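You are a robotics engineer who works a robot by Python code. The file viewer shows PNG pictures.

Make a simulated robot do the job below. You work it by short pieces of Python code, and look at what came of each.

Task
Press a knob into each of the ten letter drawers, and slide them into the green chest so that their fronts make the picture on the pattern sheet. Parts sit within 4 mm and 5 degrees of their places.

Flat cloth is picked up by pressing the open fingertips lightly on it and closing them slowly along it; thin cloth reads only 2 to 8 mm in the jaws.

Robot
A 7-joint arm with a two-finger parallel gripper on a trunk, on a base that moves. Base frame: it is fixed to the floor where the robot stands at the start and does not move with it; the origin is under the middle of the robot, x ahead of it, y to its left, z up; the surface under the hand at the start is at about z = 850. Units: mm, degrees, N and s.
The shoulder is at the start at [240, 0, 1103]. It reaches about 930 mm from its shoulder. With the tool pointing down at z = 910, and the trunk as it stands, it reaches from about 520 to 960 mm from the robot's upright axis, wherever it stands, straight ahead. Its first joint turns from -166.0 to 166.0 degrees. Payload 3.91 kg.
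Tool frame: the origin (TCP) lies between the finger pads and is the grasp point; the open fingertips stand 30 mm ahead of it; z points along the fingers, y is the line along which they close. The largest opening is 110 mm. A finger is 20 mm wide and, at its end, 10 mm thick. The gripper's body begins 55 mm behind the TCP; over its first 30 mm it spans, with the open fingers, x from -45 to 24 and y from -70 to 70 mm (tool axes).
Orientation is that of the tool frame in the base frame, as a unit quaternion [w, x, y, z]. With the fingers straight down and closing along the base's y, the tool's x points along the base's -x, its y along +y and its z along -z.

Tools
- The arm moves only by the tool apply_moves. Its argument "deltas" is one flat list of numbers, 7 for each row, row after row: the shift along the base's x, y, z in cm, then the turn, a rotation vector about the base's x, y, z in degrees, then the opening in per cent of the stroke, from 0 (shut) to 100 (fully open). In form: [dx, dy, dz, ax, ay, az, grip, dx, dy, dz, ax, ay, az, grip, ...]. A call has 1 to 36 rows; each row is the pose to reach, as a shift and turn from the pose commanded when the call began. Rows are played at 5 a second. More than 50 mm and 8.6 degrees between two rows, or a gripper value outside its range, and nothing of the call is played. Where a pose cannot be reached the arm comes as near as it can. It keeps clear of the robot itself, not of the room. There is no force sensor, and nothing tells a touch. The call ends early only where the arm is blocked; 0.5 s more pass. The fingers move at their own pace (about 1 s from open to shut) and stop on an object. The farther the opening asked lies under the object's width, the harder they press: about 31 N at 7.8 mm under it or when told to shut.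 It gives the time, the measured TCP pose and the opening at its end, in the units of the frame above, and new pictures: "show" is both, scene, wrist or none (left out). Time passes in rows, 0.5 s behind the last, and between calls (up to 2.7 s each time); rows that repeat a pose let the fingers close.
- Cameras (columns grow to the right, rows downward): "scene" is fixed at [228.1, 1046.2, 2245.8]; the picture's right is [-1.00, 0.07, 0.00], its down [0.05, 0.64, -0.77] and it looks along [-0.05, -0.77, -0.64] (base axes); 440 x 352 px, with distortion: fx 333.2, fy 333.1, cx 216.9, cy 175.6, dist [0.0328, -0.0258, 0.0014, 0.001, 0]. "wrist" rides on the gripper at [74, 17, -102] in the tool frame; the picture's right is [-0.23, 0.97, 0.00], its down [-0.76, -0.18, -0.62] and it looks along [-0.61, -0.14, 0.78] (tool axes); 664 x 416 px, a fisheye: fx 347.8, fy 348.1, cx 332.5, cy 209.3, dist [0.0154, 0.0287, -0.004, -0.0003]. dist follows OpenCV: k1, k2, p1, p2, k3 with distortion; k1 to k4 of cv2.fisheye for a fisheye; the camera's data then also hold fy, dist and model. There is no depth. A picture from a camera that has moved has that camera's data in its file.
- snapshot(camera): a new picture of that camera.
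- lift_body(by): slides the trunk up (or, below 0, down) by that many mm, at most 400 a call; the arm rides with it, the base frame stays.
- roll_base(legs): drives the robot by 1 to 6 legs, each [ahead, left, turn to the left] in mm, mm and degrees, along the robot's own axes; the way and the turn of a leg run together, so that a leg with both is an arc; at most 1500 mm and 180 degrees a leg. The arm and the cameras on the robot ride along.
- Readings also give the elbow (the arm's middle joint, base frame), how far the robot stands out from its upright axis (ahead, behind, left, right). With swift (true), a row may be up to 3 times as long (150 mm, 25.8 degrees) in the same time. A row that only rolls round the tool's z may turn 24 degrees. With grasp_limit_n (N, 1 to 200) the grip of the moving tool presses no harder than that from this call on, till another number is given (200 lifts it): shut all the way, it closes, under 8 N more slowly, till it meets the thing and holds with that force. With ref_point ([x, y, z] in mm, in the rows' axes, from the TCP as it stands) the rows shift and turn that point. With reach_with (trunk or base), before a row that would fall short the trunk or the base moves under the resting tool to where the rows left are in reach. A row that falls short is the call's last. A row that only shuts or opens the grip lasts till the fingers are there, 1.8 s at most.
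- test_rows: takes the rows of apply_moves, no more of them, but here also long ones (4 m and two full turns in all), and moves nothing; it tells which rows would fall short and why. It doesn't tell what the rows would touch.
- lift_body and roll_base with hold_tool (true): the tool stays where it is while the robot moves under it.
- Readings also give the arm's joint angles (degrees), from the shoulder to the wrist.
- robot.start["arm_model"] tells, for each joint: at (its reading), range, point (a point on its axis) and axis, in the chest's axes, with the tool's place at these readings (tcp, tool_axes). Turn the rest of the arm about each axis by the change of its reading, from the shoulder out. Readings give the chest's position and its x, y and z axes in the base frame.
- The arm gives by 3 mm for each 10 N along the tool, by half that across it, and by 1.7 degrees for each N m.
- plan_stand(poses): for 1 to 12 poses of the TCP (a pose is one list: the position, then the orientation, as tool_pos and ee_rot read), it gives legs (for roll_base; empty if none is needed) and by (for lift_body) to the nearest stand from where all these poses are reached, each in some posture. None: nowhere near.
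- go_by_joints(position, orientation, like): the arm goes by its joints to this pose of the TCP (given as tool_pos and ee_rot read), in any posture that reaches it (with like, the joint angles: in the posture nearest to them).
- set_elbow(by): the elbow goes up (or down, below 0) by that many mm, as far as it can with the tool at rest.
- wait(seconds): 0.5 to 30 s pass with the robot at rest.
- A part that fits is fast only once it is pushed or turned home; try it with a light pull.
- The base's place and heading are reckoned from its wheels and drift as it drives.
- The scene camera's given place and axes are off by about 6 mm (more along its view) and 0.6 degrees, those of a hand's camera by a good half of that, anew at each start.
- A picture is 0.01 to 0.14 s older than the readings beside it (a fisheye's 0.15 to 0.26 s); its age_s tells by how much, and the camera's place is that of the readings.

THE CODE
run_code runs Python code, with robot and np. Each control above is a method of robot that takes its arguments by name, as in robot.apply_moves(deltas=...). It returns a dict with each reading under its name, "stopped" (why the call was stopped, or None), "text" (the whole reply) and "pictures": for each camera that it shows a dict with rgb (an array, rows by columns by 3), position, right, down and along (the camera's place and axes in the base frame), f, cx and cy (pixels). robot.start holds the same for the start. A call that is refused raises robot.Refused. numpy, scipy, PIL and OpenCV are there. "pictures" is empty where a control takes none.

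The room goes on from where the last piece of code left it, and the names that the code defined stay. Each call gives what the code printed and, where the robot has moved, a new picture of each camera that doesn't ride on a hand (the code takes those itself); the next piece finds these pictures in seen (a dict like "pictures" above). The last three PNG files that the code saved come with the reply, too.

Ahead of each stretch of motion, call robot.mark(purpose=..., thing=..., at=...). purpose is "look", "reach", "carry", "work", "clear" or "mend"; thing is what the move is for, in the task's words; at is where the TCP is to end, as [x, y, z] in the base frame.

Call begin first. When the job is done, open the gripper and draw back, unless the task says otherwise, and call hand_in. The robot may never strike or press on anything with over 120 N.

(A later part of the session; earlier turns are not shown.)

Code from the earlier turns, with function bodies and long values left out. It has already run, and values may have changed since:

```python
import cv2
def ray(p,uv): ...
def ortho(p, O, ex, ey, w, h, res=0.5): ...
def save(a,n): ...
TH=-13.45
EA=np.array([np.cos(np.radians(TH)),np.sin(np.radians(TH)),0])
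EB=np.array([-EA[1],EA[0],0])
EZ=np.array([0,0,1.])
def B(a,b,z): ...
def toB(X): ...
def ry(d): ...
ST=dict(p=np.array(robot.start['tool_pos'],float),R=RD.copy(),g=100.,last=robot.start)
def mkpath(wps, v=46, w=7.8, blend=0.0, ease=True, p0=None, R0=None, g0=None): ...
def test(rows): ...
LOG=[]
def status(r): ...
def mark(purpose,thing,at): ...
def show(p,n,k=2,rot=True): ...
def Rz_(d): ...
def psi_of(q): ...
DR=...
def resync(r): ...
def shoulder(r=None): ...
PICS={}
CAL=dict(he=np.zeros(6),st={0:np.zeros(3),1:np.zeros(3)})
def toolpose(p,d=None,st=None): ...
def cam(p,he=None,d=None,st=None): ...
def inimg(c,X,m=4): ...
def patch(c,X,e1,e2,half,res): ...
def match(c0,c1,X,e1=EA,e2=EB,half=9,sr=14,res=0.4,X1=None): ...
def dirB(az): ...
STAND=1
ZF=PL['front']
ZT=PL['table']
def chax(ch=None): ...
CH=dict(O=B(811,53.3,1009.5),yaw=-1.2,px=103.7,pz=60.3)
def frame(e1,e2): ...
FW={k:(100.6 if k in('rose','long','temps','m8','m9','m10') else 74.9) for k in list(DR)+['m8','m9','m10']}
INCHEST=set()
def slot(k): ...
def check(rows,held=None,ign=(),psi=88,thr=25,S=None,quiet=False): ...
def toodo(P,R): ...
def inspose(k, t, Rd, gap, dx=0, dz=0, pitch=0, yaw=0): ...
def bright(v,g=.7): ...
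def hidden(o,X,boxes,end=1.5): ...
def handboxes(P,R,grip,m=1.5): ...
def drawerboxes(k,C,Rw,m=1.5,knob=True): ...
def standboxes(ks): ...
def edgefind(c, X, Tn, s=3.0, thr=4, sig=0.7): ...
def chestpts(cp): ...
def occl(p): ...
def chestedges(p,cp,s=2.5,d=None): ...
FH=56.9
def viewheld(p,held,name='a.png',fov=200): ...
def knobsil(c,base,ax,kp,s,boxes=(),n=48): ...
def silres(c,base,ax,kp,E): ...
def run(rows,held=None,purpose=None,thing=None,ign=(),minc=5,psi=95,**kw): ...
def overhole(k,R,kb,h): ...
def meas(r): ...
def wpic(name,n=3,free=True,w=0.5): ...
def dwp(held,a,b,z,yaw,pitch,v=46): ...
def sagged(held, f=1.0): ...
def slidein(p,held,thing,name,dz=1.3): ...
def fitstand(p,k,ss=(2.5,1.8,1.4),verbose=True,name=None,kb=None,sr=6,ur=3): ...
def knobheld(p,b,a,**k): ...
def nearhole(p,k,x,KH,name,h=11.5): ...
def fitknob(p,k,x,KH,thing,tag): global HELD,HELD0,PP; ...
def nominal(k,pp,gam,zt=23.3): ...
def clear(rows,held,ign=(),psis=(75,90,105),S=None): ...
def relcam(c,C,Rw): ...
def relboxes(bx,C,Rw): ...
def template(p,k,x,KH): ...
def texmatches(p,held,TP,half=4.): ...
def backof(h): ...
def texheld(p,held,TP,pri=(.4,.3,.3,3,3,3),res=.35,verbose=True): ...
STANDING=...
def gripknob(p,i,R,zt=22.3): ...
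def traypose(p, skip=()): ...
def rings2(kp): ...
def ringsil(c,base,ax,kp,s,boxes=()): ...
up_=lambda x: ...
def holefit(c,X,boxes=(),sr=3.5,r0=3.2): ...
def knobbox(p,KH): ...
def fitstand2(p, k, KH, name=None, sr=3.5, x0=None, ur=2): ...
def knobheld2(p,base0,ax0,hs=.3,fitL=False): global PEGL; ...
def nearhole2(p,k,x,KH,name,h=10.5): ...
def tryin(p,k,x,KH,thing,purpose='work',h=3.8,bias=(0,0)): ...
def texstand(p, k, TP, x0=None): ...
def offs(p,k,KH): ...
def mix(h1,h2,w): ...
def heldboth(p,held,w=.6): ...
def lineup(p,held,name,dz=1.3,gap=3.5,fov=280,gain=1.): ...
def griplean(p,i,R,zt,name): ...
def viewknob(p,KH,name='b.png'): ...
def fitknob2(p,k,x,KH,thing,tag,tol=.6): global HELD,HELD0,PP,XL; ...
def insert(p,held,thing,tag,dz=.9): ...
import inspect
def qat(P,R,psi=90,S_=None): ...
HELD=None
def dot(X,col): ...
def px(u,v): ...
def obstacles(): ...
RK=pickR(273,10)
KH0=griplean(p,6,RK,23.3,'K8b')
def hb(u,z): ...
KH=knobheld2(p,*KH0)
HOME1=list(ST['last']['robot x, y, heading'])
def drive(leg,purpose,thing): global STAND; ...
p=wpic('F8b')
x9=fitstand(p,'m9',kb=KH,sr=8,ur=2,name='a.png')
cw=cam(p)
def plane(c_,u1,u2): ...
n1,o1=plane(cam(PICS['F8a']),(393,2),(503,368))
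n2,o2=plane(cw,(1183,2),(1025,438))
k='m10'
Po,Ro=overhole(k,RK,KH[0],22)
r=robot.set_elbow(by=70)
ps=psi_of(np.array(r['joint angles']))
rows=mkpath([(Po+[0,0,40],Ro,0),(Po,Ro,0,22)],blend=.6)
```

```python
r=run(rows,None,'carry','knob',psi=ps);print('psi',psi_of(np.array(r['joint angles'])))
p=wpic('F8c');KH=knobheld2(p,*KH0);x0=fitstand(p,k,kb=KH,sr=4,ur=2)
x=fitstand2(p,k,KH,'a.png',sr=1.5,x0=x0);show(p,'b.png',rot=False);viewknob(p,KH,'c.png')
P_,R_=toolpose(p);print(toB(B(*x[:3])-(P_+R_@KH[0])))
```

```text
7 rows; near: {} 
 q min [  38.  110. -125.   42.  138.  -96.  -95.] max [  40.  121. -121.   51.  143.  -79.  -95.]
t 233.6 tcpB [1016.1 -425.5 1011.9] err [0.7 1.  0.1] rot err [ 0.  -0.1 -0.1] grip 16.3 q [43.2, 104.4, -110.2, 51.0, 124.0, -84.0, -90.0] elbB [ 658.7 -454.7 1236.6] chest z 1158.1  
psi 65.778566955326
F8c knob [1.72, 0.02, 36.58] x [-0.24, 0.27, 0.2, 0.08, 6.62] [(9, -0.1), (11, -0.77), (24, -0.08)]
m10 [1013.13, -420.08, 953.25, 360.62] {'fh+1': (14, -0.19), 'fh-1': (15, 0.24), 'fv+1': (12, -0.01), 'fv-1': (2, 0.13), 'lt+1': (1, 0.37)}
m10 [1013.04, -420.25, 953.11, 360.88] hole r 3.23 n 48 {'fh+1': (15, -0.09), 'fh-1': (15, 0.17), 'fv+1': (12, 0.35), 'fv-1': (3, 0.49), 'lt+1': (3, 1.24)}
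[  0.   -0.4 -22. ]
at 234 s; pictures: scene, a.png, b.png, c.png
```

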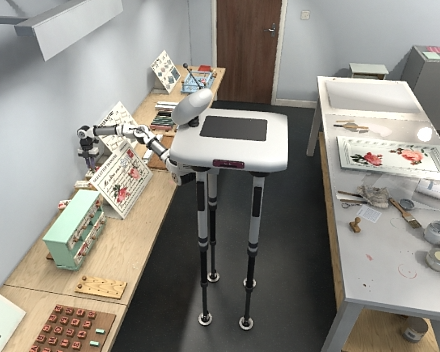

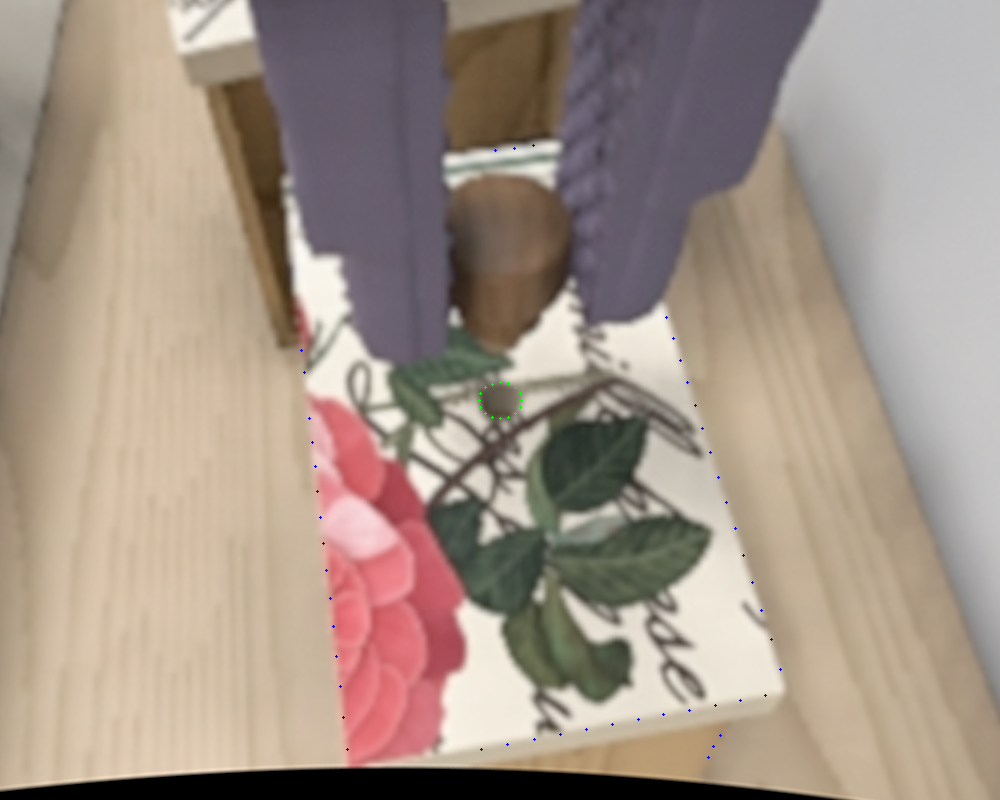

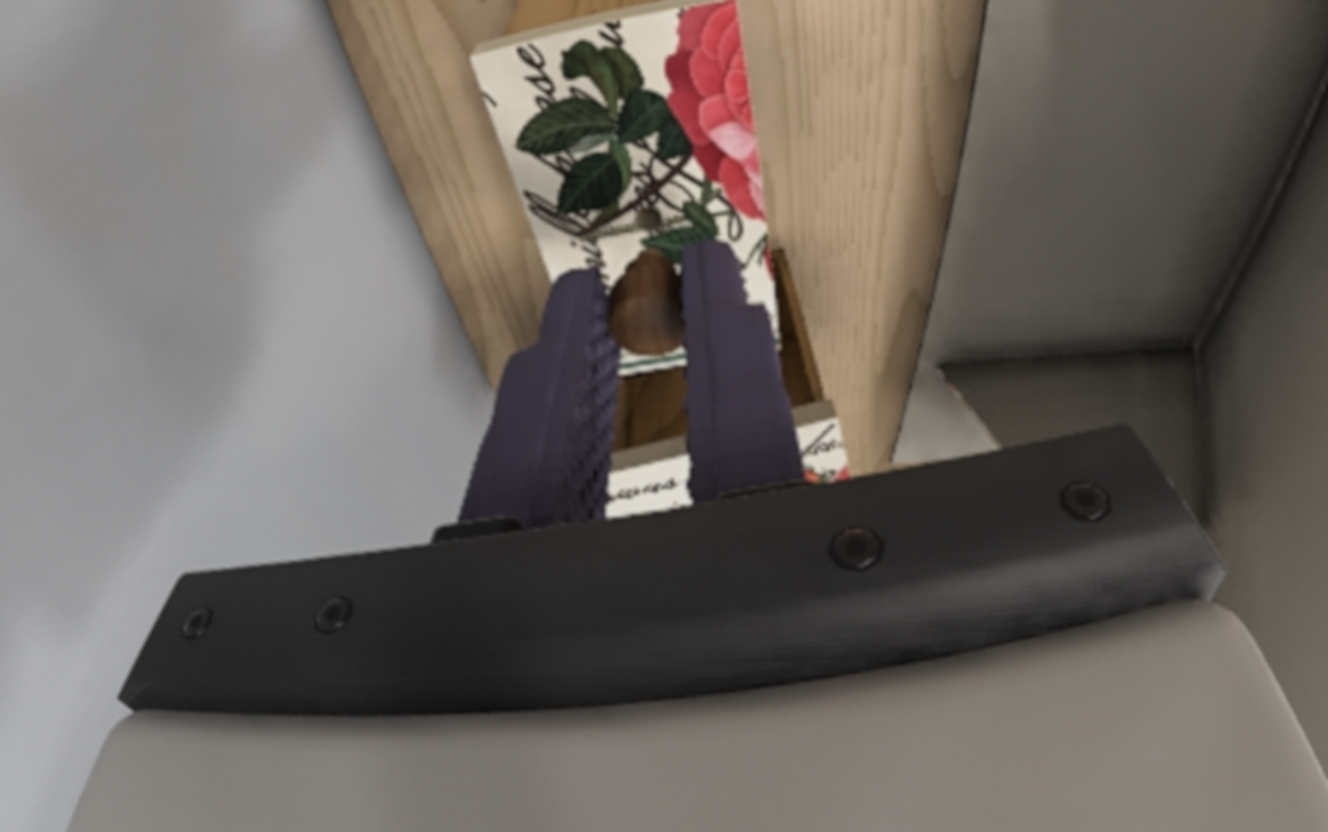

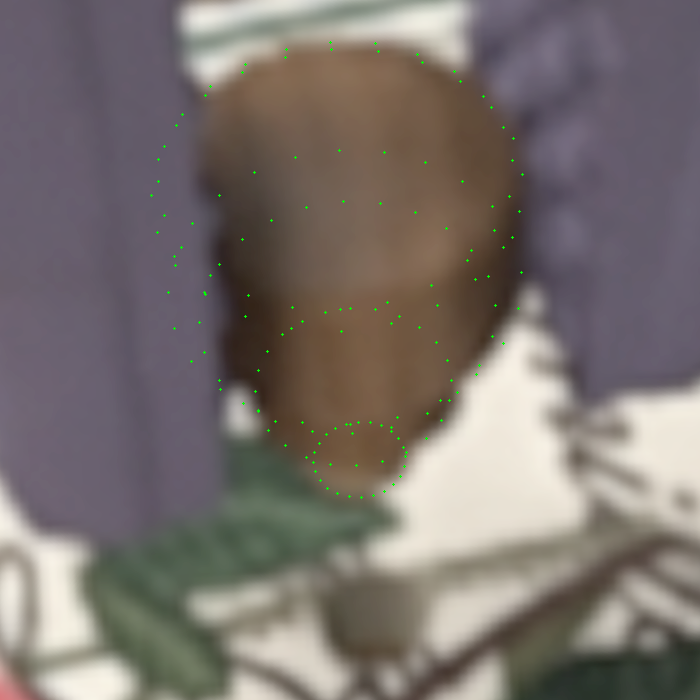

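```python
p=fitknob2(p,k,x,KH,'drawer with the leaves','F8');print('psi',psi_of(np.array(ST['last']['joint angles'])))
```

```text
hole - knob [  0.   -0.4 -22. ]
t 235.2 tcpB [1014.3 -428.1 1000.6] err [-1.2 -1.2  1. ] rot err [ 0.1 -0.1 -0.1] grip 16.3 q [43.6, 103.5, -110.2, 51.5, 123.3, -83.1, -90.0] elbB [ 655.9 -456.7 1229.6] chest z 1158.1  
F8b hole - knob [0.94, 0.66, -10.14] z 953.44
t 236.2 tcpB [1015.7 -428.6  997.6] err [-0.5 -2.1 -1.4] rot err [ 0.   0.  -0.1] grip 16.3 q [43.3, 103.3, -110.2, 51.1, 123.2, -83.2, -90.1] elbB [ 657.3 -458.3 1233.1] chest z 1158.1  
F8b0 hole - knob [-0.1, 0.61, -9.27] z 952.7
t 237.2 tcpB [1016.2 -427.   998.7] err [ 0.  -1.  -0.3] rot err [ 0.   0.  -0.1] grip 16.3 q [43.4, 103.3, -110.1, 51.4, 123.2, -83.1, -89.9] elbB [ 657.3 -458.3 1233.1] chest z 1158.1  
F8b1 hole - knob [0.05, -0.42, -9.21] z 952.9
hole - knob [0.03, -0.25, -9.21]
t 238.9 tcpB [1017.4 -427.8  994.2] err [ 1.2 -1.5  0.6] rot err [ 0.   0.  -0.1] grip 16.3 q [43.3, 102.8, -110.1, 51.1, 122.8, -82.9, -90.1] elbB [ 658.1 -459.4 1224.1] chest z 1158.1  
held up by 1.0
t 239.6 tcpB [1015.3 -427.3  989.6] err [-0.9 -1.   5.3] rot err [ 0.2 -0.3  0.1] grip 16.3 q [43.4, 102.3, -109.9, 51.2, 122.4, -82.5, -90.0] elbB [ 656.5 -456.7 1223.4] chest z 1157.9  
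pressed, held up by 5.4 seat height -0.1
t 241.0 tcpB [1016.8 -427.  1012.3] err [ 0.6 -0.8  0.5] rot err [ 0.   0.  -0.1] grip 16.3 q [43.0, 104.3, -110.0, 50.4, 123.9, -84.3, -90.3] elbB [ 655.2 -455.2 1232.6] chest z 1157.3  
held change [-0.19, -0.05, 0.12, -0.2, -0.35, 0.08] {'fh+1': (12, -0.33), 'fh-1': (10, 0.25), 'fv+1': (14, 0.4), 'fv-1': (1, -0.75), 'lt+1': (7, 0.21)}
tex n 18980 res 0.11 [-0.07, -0.18, 0.15, -0.62, 0.59, 0.09] sd [0.02, 0.02, 0.07, 0.09, 0.09, 0.03]
held change [-0.08, -0.04, 0.07, 0.1, -0.2, 0.11] {'fh+1': (12, -0.22), 'fh-1': (11, 0.11), 'fv+1': (16, 0.26), 'fv-1': (1, 0.02), 'lb+1': (1, -1.09), 'lt+1': (7, 0.36)}
  back: edges - print [-0.52, 0.18, -0.05]
psi 66.01930143109814
at 242 s; pictures: scene, b.png
```

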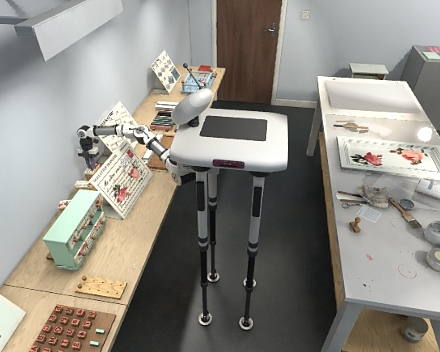

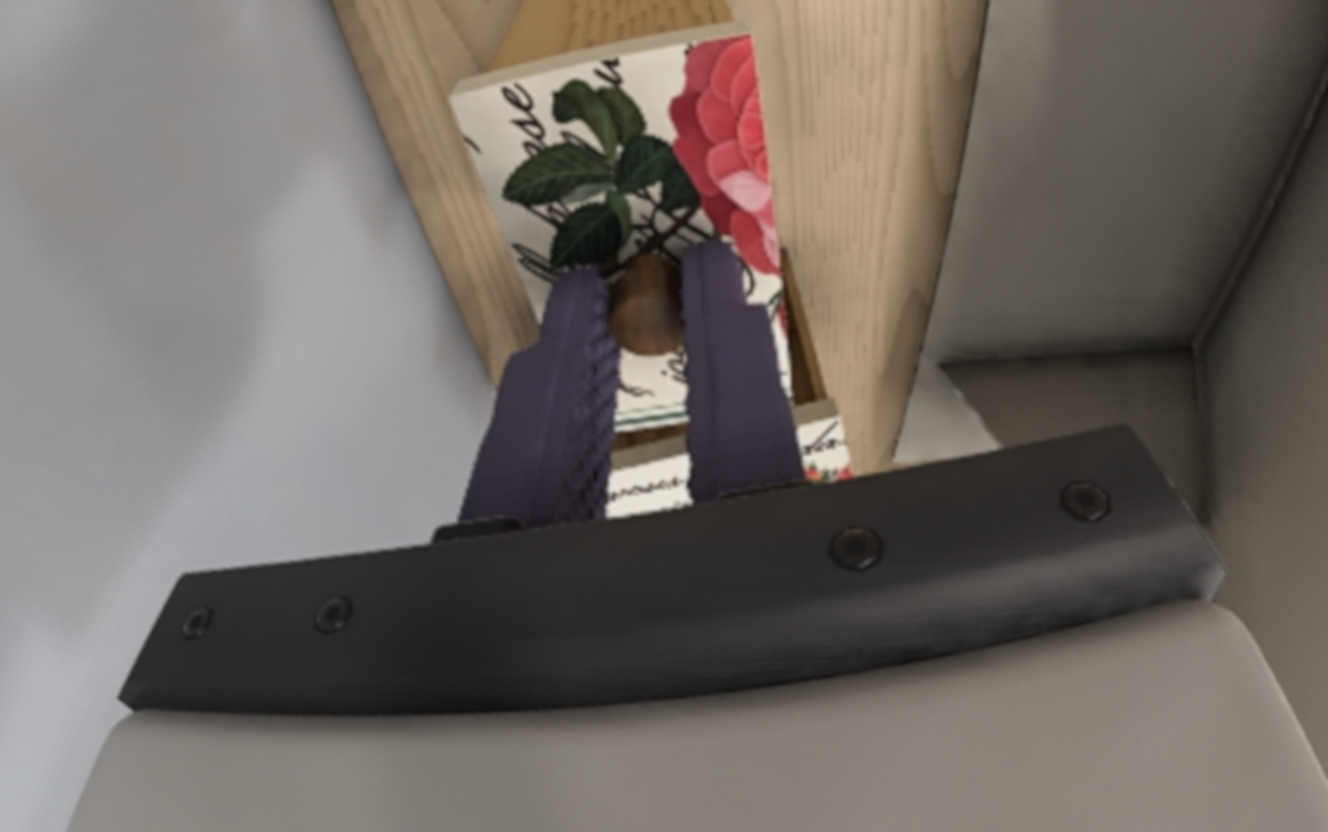

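```python
def dwp2(held,a,b,z,yaw,pitch,v=46):
    k,t,Rd=held;R=Rz_(TH)@ry(-pitch)@Rz_(yaw)@np.array([[0,1,0],[-1,0,0],[0,0,1.]])@Rd.T;P,R=toodo(B(a,b,z)-R@t,R);return (P,R,0,v)
_ob2=obstacles
def obstacles():
    o=_ob2();o['wall']=(B(1118+95,-300,1300),frame(dirB(-1.5),dirB(88.5)),np.array([95,2000,600]))
    o['chest']=(o['chest'][0]-chax()[0]*0,o['chest'][1],o['chest'][2]);n,r=chax()
    o['lid']=(CH['O']+n*46+EZ*(1081-1010),frame(n,-r),np.array([62,170,8]))
    return o
rows=mkpath([dwp2(HELD,1008,-422,1060,.8,3,40),dwp2(HELD,985,-415,1160,0,22),dwp2(HELD,945,-385,1238,-1.4,55)],blend=1.)
print(clear(rows,HELD,psis=(60,75,95))[:7]);check(rows,HELD,psi=70);test(rows)
dv=B(-196,98,0);rr=[(rows[-1][0]+dv*s,rows[-1][1],15) for s in np.linspace(0,1,8)]
print([clear([x_]*2,HELD,psis=(70,100),S=shoulder()[0]+dv*s)[:1] for x_,s in zip(rr,np.linspace(0,1,8))])
```

```text
[(('held', 'm9'), 36), (('held', 'table'), 38), (('body', 'wall'), 39), (('j6', 'wall'), 40), (('forearm', 'sheet'), 40), (('forearm', 'wall'), 54), (('wrist', 'wall'), 57)]
10 rows; near: {} 
 q min [  44.  103. -106.   51.  108.  -87.  -89.] max [ 91. 121. -77. 110. 124. -36. -65.]
every row is in reach
[[], [], [], [], [(('held', 'sheet'), 49)], [(('held', 'sheet'), 35)], [(('held', 'sheet'), 34)], [(('held', 'sheet'), 51)]]
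at 242 s; pictures: scene
```

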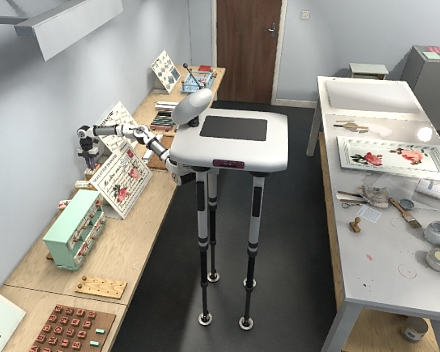

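```python
r=run(rows,HELD,'carry','drawer with the leaves',psi=70)
assert np.linalg.norm(np.array(r['tool_pos'])-ST['p'])<6
def legto(xyh):
    x_,y_,h=ST['last']['robot x, y, heading'];d=Rz_(-h)@np.array([xyh[0]-x_,xyh[1]-y_,0]);return [round(d[0],1),round(d[1],1),0]
print(legto(HOME1));r=drive(legto(HOME1),'carry','drawer with the leaves')
p=wpic('F8d');show(p,'a.png',rot=False);print('psi',psi_of(np.array(ST['last']['joint angles'])),toB(shoulder()[0]))
```

```text
10 rows; near: {} 
 q min [  44.  103. -106.   51.  108.  -87.  -89.] max [ 91. 121. -77. 110. 124. -36. -65.]
t 243.9 tcpB [ 918.7 -390.5 1259. ] err [1.4 0.9 0.5] rot err [0.2 0.1 0.1] grip 16.3 q [84.9, 105.0, -67.4, 109.9, 92.9, -52.0, -60.8] elbB [ 440.7 -579.1 1263.6] chest z 1159.8  
[np.float64(-197.8), np.float64(96.6), 0]
None [-92.0, -123.1, -13.5] moved [-199.6   99.9    0.5]
t 246.6 tcpB [ 719.1 -290.4 1259.1] err [0. 0. 0.] rot err [0. 0. 0.] grip 16.3 q [84.9, 105.0, -67.4, 109.8, 93.0, -52.2, -60.9] elbB [ 242.8 -480.4 1268.1] chest z 1160.3  
psi 90.10856230408989 [ 178.5 -140.  1160.3]
at 247 s; pictures: scene, a.png
```

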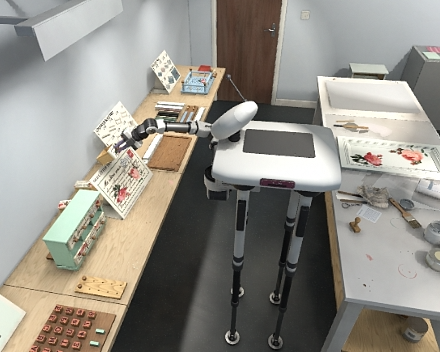

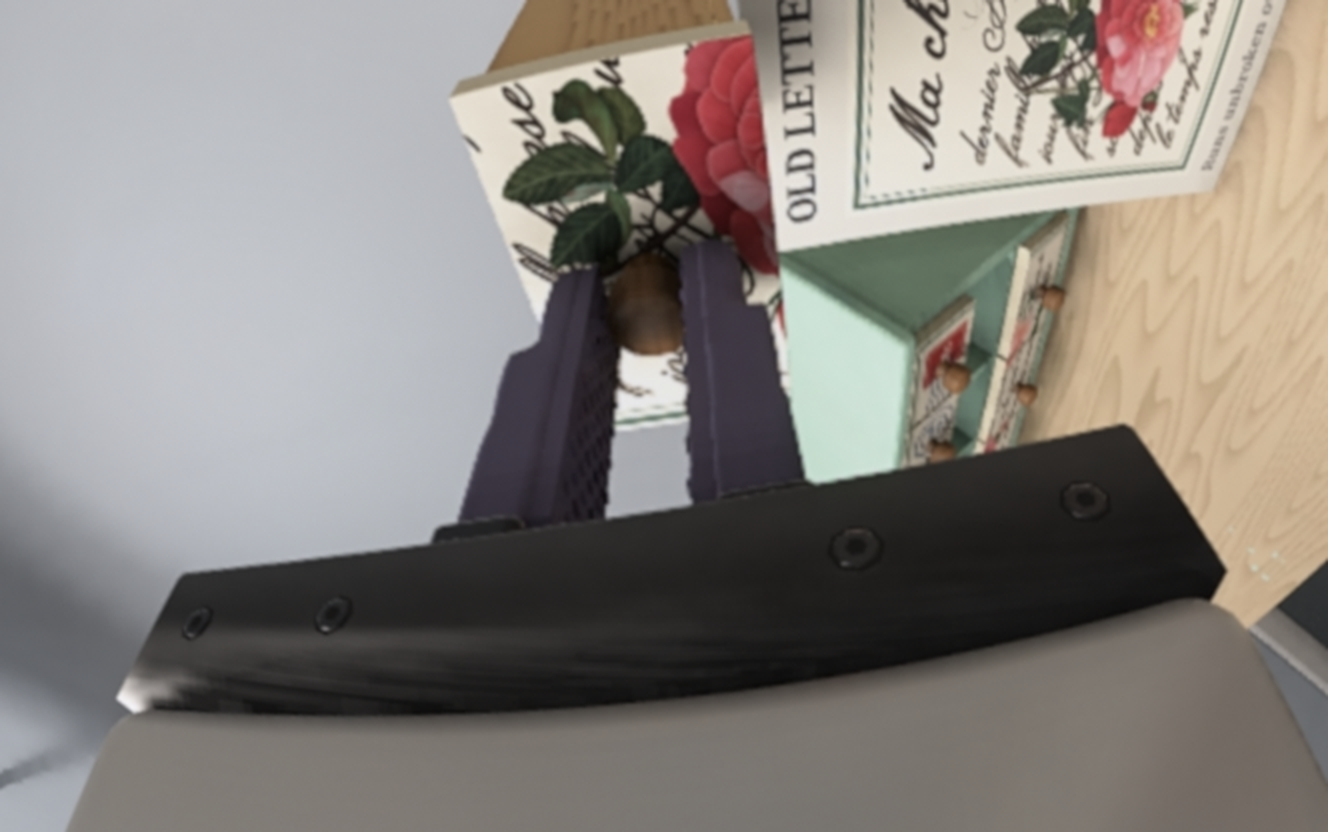

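```python
CAL['st'][STAND]=np.zeros(3)
Hs=sagged(HELD,.45);Pi,Ri=inspose(*Hs,gap=24,dz=1.5);Pj,Rj=inspose(*Hs,gap=32,dz=6)
rows=mkpath([dwp2(HELD,700,-120,1170,-1.4,62),dwp2(HELD,672,90,1030,-1.4,80),(Pj,Rj,0,30),(Pi,Ri,0,12)],blend=1.)
print(clear(rows,HELD,psis=(75,90,110))[:7])
r=run(rows,HELD,'carry','drawer with the leaves',psi=90,minc=12)
p=wpic('F8e');p.update(standing=set(STANDING),inchest=set(INCHEST),held=Hs)
viewheld(p,Hs,'a.png',300);show(p,'b.png',rot=False)
```

```text
[(('held', 'lid'), 2), (('held', 'knob_post'), 5), (('held', 'knob_stamp'), 7), (('held', 'knob_here'), 7), (('held', 'knob_Ma'), 9), (('held', 'chest'), 12), (('held', 'knob_temps'), 24)]
15 rows; near: {('held', 'lid'): (2, 7), ('held', 'chest'): (12, 7), ('held', 'knob_stamp'): (7, 7), ('held', 'knob_post'): (5, 9), ('held', 'knob_here'): (7, 9), ('held', 'knob_Ma'): (9, 11)} 
 q min [  18.   78. -113.  112.  -21.  -99.  -59.] max [ 85. 105. -67. 143.  91. -52.  10.]
Traceback (most recent call last):
  File "code131", line 6, in <module>
    r=run(rows,HELD,'carry','drawer with the leaves',psi=90,minc=12)
  File "code48", line 16, in run
    if bad: raise RuntimeError('too near %s'%bad)
            ^^^^^^^^^^^^^^^^^^^^^^^^^^^^^^^^^^^^^
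RuntimeError: too near {('held', 'lid'): (2, 7), ('held', 'knob_stamp'): (7, 7), ('held', 'knob_post'): (5, 9), ('held', 'knob_here'): (7, 9), ('held', 'knob_Ma'): (9, 11)}
at 247 s; pictures: none, as the robot has not moved
```

```python
Pj,Rj=inspose(*Hs,gap=40,dz=4)
rows=mkpath([dwp2(HELD,690,-110,1185,-1.4,52),dwp2(HELD,645,60,1085,-1.4,60),dwp2(HELD,645,140,1010,-1.4,78),(Pj,Rj,0,30),(Pi,Ri,0,14)],blend=1.)
print(clear(rows,HELD,psis=(75,90,110))[:7]);check(rows,HELD,psi=90);test(rows)
```

```text
[(('held', 'chest'), 18), (('held', 'knob_Ma'), 20), (('held', 'knob_here'), 21), (('held', 'knob_temps'), 24), (('held', 'lid'), 27), (('held', 'knob_post'), 36), (('held', 'knob_stamp'), 41)]
16 rows; near: {('held', 'knob_Ma'): (20, 15), ('held', 'knob_here'): (21, 14), ('held', 'chest'): (18, 15), ('held', 'knob_temps'): (24, 15)} 
 q min [  18.   78. -113.  111.  -21. -101.  -59.] max [ 84. 105. -65. 142.  92. -53.  10.]
every row is in reach
at 247 s; pictures: scene
```

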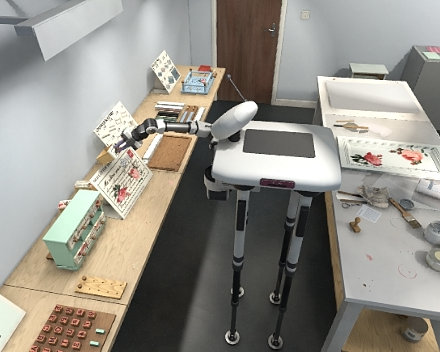

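```python
r=run(rows,HELD,'carry','drawer with the leaves',psi=90,minc=12)
p=wpic('F8e');p.update(standing=set(STANDING),inchest=set(INCHEST),held=Hs)
viewheld(p,Hs,'a.png',300);show(p,'b.png',rot=False)
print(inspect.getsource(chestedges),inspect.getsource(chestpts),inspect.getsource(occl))
```

```text
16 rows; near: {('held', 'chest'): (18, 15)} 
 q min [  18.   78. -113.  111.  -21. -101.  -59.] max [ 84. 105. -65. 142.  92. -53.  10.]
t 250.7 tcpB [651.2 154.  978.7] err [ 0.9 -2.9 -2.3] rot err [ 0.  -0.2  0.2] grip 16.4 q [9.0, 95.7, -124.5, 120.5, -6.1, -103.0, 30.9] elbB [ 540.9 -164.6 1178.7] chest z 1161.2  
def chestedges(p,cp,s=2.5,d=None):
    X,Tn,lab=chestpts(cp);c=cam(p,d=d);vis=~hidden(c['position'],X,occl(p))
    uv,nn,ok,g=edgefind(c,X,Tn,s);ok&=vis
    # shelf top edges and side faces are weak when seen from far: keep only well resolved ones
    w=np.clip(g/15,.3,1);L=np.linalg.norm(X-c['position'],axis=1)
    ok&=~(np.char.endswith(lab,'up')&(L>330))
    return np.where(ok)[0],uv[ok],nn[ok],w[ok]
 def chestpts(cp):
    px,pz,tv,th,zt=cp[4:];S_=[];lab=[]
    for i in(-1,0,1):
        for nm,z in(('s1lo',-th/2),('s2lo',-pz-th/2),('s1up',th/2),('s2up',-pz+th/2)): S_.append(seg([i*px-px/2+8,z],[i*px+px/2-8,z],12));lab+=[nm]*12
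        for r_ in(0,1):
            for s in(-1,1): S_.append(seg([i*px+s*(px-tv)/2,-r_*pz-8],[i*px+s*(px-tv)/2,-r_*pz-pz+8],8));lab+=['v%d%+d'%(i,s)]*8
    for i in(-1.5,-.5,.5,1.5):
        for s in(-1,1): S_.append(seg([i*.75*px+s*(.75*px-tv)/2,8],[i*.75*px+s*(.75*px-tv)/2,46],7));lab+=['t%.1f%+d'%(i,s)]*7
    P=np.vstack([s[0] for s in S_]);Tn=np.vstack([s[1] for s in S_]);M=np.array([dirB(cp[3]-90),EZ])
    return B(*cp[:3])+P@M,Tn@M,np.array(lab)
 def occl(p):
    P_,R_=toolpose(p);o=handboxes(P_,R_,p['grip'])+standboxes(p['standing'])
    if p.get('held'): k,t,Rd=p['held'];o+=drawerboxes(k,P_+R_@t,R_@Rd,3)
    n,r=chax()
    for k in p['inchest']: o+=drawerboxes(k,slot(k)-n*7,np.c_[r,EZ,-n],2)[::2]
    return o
at 251 s; pictures: scene, a.png, b.png
```

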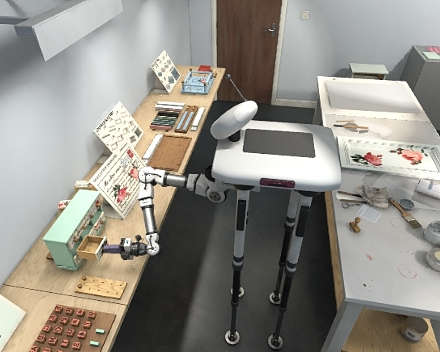

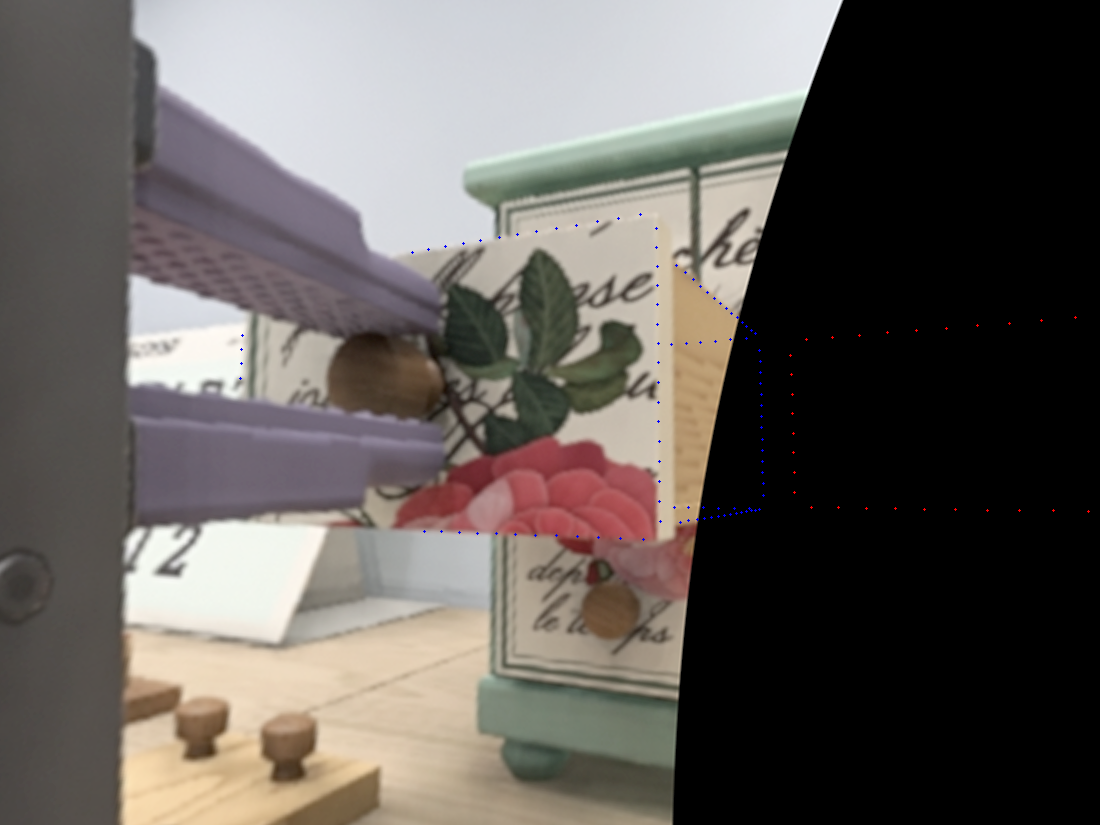

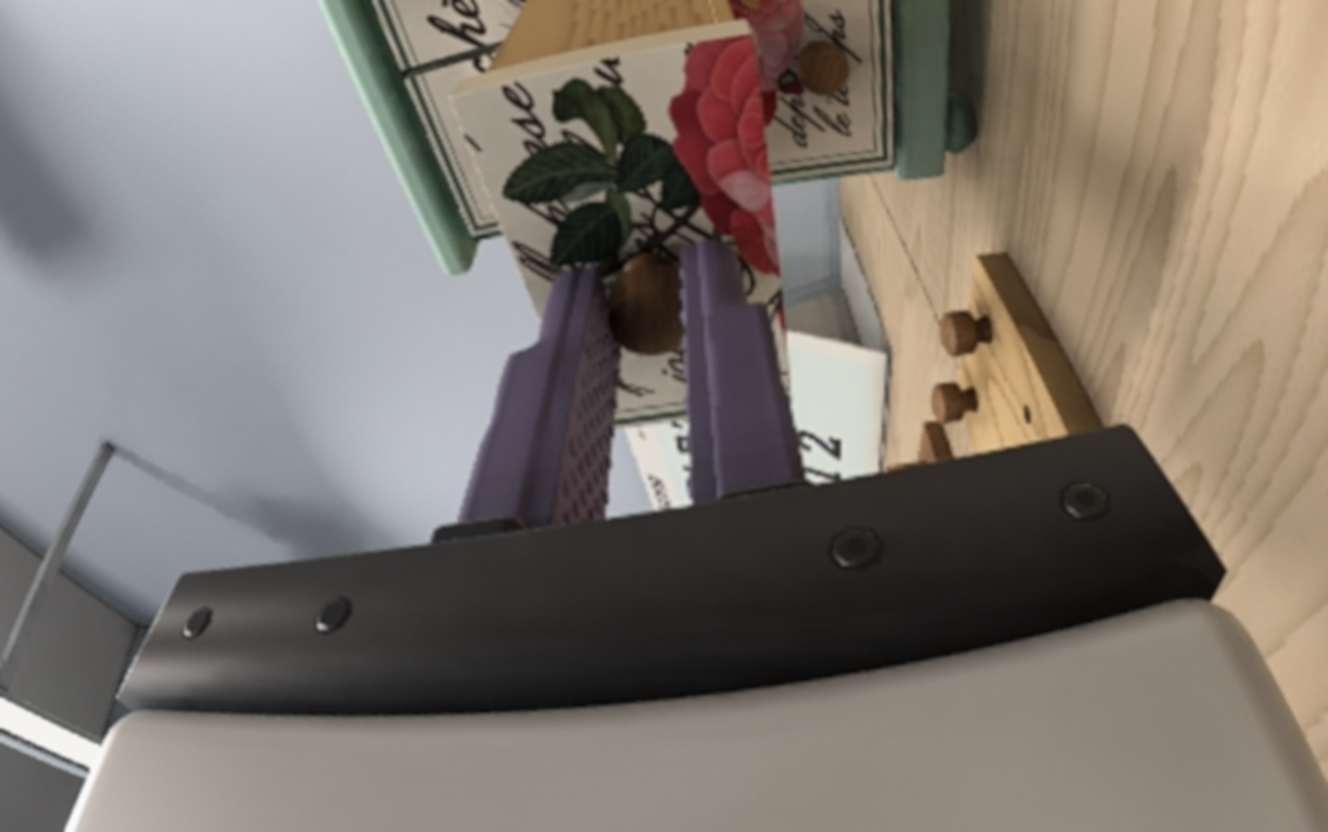

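```python
n_,r_=chax()
def face(p,out=8.,x0=-185,x1=185,z0=85,z1=-165,res=.5,d=None,st=None):
    return ortho(cam(p,d=d,st=st),CH['O']-n_*out+r_*x0+EZ*z0,r_,-EZ,x1-x0,z0-z1,res)
nms=['M2i','M2j','H3d','H3l1','H3in','P4d','P4in','P4e','L5d','L5in','R6d','R6in','T7l0','T7in','K8a','F8e']
ims=[]
for nm in nms:
    im=bright(face(PICS[nm],res=1.)).copy();cv2.putText(im,nm,(4,18),0,.6,(255,0,0),2);ims.append(im)
save(np.vstack([np.hstack(ims[i:i+4]) for i in range(0,16,4)]),'a.png')
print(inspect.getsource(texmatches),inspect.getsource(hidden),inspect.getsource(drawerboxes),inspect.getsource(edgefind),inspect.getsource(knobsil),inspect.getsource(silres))
```

```text
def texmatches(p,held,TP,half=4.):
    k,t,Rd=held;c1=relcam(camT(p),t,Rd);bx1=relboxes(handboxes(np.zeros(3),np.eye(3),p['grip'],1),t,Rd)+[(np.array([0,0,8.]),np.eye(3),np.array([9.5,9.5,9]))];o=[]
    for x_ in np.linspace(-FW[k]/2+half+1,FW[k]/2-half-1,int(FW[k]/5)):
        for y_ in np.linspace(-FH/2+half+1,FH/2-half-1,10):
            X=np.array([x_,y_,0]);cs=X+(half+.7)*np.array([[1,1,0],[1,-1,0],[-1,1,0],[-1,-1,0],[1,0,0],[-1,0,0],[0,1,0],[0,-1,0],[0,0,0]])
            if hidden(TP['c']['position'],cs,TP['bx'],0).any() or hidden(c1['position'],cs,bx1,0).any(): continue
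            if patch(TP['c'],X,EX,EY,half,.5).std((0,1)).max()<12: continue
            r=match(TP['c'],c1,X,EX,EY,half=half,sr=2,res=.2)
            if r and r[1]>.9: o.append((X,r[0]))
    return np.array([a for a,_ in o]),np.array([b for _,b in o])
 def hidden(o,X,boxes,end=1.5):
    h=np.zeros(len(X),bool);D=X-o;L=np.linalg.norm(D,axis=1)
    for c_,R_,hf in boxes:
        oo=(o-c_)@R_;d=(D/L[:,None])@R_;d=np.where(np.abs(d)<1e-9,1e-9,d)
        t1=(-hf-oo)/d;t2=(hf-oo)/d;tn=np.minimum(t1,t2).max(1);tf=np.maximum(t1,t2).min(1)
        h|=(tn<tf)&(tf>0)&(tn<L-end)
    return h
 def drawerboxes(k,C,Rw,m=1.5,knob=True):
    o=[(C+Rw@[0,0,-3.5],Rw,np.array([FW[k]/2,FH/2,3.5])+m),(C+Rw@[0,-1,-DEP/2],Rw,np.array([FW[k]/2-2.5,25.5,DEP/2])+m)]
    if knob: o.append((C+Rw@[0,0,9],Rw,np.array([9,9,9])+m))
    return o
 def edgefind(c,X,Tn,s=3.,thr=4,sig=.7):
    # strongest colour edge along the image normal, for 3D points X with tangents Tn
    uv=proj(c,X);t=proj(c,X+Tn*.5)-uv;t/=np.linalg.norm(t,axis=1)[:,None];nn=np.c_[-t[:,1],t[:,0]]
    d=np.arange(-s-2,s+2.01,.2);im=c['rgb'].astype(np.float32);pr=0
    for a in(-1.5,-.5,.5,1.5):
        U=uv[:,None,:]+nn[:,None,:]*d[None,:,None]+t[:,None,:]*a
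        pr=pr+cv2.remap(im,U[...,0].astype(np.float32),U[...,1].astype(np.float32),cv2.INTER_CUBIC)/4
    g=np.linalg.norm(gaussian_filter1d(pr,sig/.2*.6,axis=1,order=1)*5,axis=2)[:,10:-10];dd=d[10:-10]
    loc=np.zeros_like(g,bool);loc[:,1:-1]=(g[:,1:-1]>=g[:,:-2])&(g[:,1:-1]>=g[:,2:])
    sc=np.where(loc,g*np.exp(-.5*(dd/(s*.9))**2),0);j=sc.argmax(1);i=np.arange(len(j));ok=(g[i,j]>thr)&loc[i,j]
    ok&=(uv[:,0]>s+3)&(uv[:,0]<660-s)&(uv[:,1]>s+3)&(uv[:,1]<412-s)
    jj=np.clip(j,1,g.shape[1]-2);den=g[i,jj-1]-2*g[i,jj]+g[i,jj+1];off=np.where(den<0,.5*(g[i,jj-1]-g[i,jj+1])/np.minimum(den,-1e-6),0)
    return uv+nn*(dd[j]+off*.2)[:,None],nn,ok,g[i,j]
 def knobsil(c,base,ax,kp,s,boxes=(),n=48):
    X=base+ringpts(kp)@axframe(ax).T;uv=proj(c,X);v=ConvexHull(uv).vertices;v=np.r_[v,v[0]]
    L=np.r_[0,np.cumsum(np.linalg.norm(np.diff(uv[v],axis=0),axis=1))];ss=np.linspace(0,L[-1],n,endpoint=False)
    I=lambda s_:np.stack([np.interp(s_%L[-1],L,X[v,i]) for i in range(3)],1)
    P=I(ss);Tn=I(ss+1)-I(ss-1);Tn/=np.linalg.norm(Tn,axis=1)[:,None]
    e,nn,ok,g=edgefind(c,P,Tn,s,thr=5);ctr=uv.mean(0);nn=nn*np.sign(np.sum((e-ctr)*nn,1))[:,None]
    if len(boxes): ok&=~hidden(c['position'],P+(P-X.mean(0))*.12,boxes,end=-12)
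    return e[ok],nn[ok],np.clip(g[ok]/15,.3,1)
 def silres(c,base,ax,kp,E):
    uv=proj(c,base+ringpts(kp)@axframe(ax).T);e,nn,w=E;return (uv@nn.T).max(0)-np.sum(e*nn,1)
at 251 s; pictures: a.png
```

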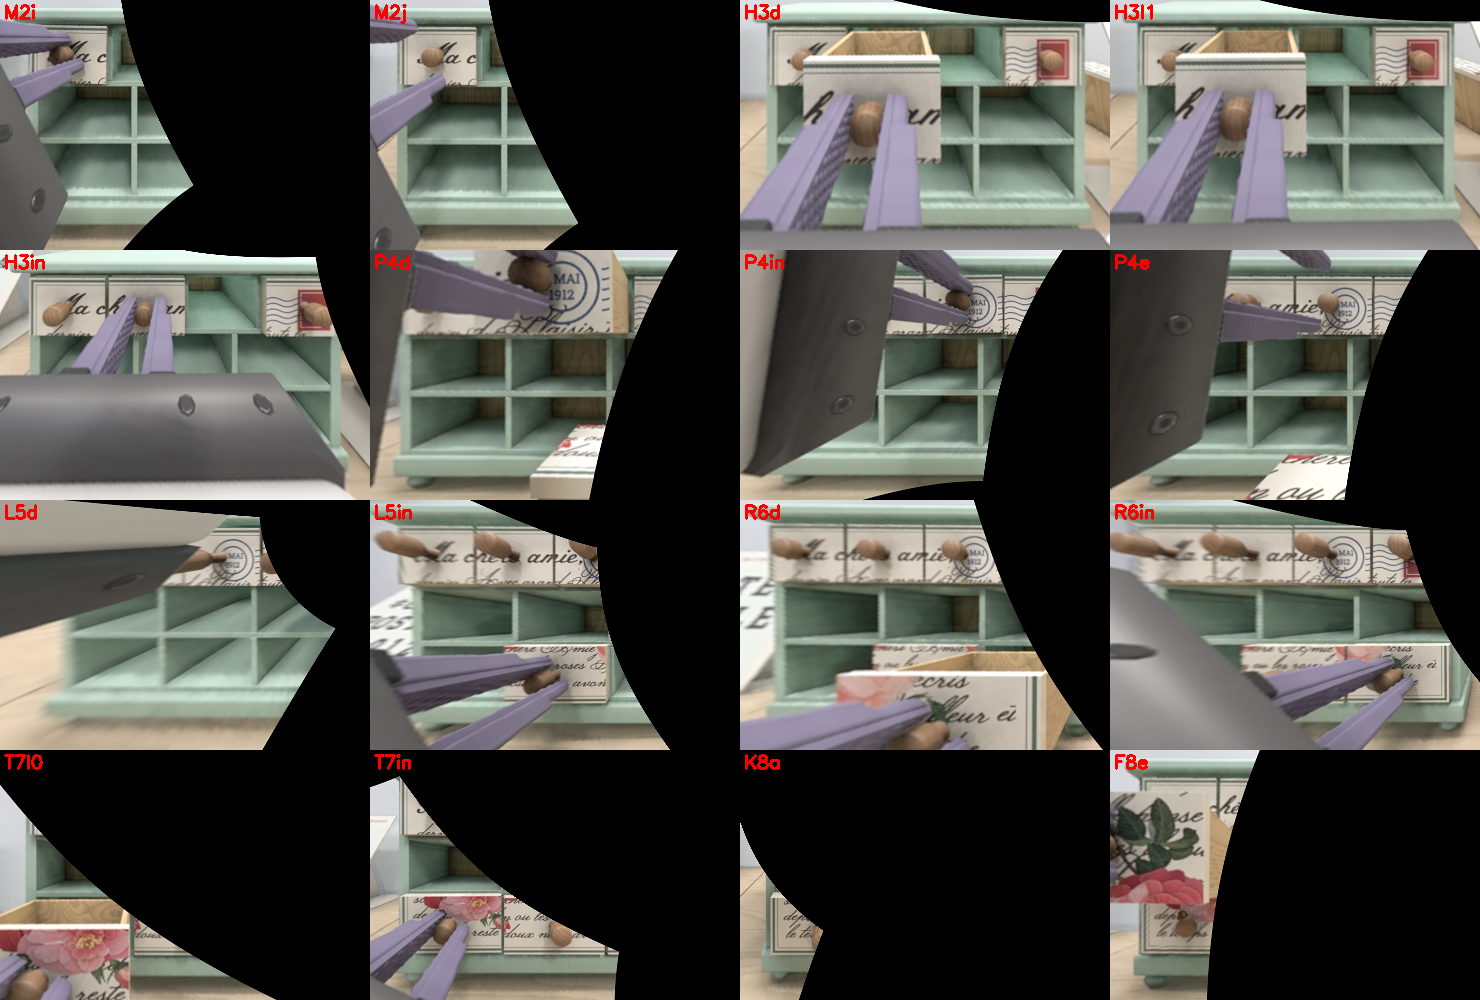

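```python
nms=['M2j','H3in','P4d','T7in','K8a','F8e'];ims=[]
for nm in nms:
    im=bright(face(PICS[nm],x0=-180,x1=-55,res=.33)).copy();cv2.putText(im,nm,(4,18),0,.6,(255,0,0),2)
    for xx in (-154.4,-79.1): cv2.line(im,(int((xx+180)/.33),0),(int((xx+180)/.33),30),(0,0,255),1)
    ims.append(im)
save(np.hstack(ims[:3]+ims[5:]),'a.png');save(np.hstack(ims[3:]),'b.png')
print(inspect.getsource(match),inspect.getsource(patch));print([(n,PICS[n]['d'].round(2).tolist()) for n in nms])
```

```text
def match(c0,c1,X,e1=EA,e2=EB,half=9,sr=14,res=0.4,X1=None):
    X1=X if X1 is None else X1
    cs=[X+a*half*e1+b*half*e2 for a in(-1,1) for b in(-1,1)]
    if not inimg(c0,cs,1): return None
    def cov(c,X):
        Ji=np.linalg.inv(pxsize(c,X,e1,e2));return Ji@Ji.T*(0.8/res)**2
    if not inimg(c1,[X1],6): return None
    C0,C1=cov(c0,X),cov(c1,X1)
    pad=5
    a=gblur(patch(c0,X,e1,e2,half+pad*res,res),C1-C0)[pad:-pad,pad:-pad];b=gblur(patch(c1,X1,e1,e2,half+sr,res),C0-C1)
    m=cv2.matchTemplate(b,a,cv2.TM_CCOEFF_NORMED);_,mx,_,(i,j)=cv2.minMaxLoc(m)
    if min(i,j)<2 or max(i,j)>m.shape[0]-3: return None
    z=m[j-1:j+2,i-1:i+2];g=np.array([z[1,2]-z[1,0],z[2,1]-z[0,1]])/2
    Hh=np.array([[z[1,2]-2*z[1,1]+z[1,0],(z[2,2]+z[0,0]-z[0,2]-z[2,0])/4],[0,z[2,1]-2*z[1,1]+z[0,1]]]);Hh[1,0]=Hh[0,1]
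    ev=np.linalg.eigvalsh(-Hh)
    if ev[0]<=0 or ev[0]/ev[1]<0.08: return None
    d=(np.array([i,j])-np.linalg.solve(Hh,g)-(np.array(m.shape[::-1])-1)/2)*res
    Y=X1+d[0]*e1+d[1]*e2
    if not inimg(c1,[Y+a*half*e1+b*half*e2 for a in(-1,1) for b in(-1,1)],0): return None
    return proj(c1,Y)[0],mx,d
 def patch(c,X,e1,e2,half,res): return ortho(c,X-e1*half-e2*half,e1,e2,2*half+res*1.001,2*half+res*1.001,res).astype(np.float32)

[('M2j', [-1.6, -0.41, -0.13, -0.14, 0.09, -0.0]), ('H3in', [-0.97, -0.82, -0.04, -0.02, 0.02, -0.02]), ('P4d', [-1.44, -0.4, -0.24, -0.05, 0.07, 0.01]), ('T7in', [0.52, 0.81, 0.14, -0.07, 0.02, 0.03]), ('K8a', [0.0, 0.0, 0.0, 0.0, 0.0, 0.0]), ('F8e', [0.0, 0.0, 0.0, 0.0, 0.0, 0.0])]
at 251 s; pictures: a.png, b.png
```

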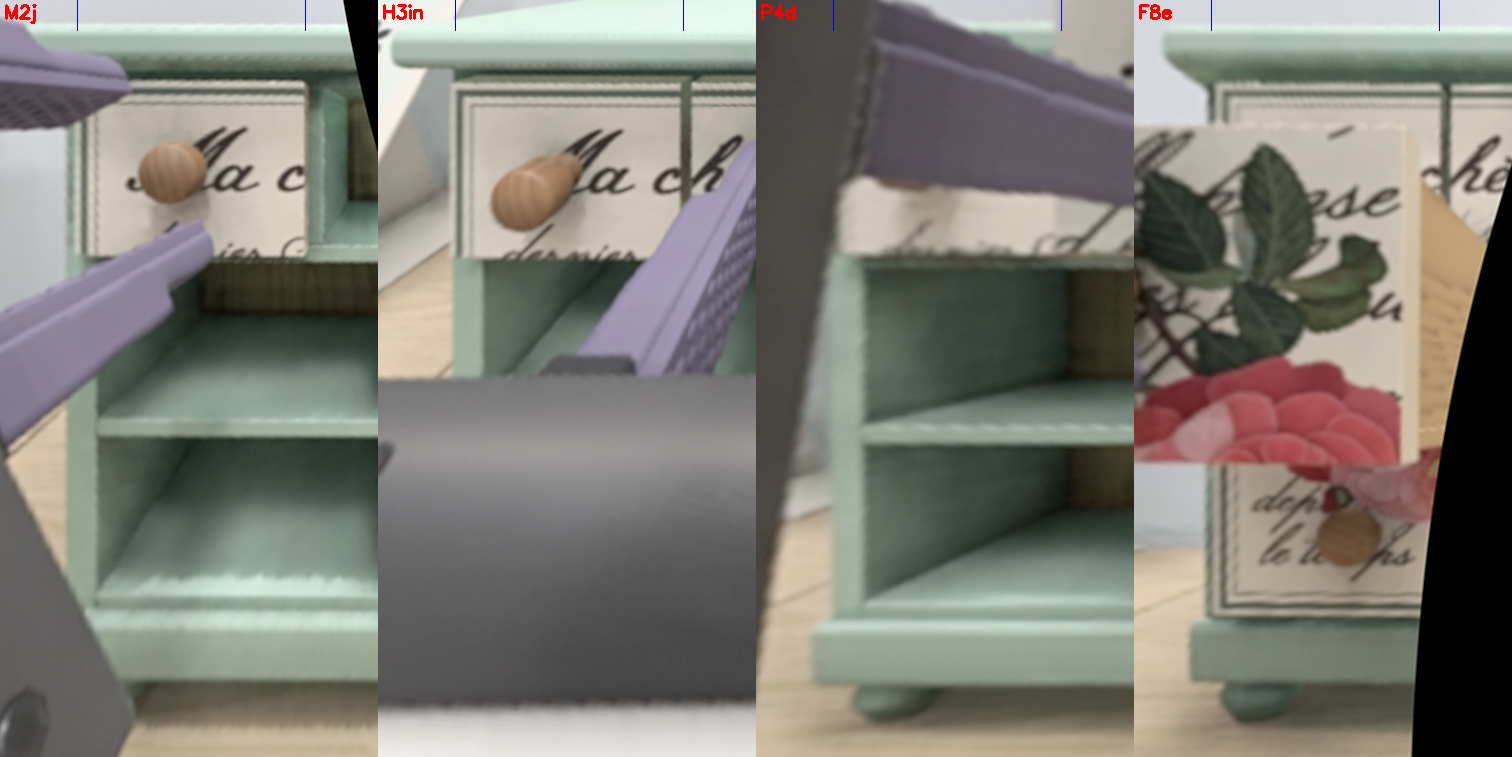

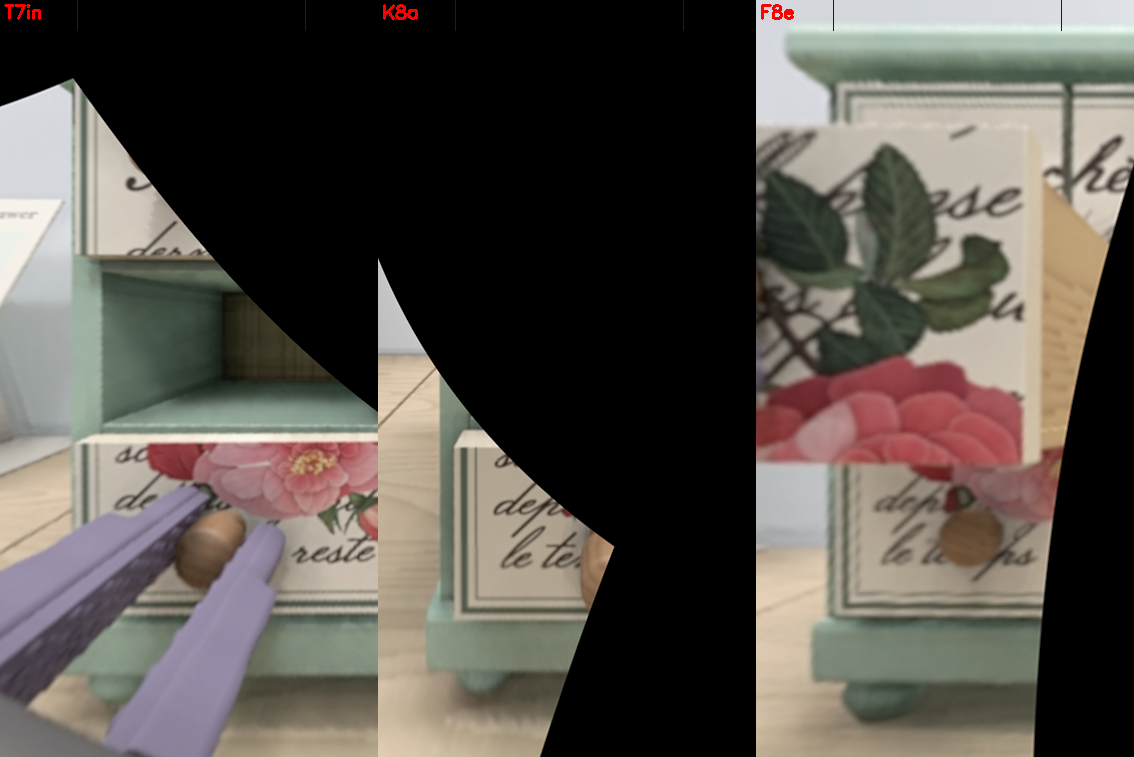

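```python
def knobboxes(ks):
    n,r=chax();return [(slot(k)-n*17,np.c_[r,EZ,-n],np.array([9.5,9.5,9.5])) for k in ks]
def faceocc(p):
    P_,R_=toolpose(p);o=handboxes(P_,R_,p['grip'],2)+standboxes(p['standing'])+knobboxes(p['inchest'])
    if p.get('held'):
        k,t,Rd=p['held'];o+=drawerboxes(k,P_+R_@t,R_@Rd,2) if k not in p['inchest'] else []
    return o
PICS['K8a'].update(standing={'m8','m9','m10'},inchest=set(INCHEST),held=None)
for nm,kk in (('H3in','here'),('P4in','post'),('L5in','long'),('R6in','rose'),('T7in','temps')): PICS[nm]['inchest']=set(PICS[nm]['inchest'])|{kk}
REFS={'M2j':['Ma'],'H3in':['Ma','stamp'],'H3l1':['Ma','stamp'],'P4e':['here','post','stamp'],'L5in':['Ma','here','post'],'R6d':['Ma','here','post'],'R6in':['here','post','stamp','long'],'T7in':['Ma','long','temps'],'K8a':['temps']}
def facematch(p,half=5.,sr=4,refs=None):
    n,r=chax();c1=cam(p);b1=faceocc(p);o=[]
    sq=np.array([[i,j] for i in(-1,0,1) for j in(-1,0,1)])*(half+.7)
    for nm,ks in (refs or REFS).items():
        q=PICS[nm];c0=cam(q);b0=faceocc(q)
        for k in ks:
            if k not in p['inchest']: continue
            for x_ in np.linspace(-FW[k]/2+half-1,FW[k]/2-half+1,int(FW[k]/6.5)):
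                for y_ in np.linspace(-FH/2+half-1,FH/2-half+1,8):
                    X=slot(k)-n*8+r*x_+EZ*(y_-.8);cs=X+sq[:,:1]*r+sq[:,1:]*EZ
                    if not(inimg(c0,cs,1) and inimg(c1,cs,1)): continue
                    if hidden(c0['position'],cs,b0,1).any() or hidden(c1['position'],cs,b1,1).any(): continue
                    if abs((X-c0['position'])@n)/np.linalg.norm(X-c0['position'])<.45: continue
                    if patch(c0,X,r,EZ,half,.5).std((0,1)).max()<10: continue
                    m=match(c0,c1,X,r,EZ,half=half,sr=sr,res=.25)
                    if m and m[1]>.85: o.append((nm,k,X,m[0],m[2]))
    return o
M=facematch(p)
for g in sorted({(a,b) for a,b,*_ in M}):
    D_=np.array([m[4] for m in M if m[:2]==g]);print(g,len(D_),np.median(D_,0).round(2).tolist(),(1.48*np.median(np.abs(D_-np.median(D_,0)),0)).round(2).tolist())
```

```text
('K8a', 'temps') 11 [0.94, 1.23] [0.16, 0.16]
at 251 s; pictures: none, as the robot has not moved
```

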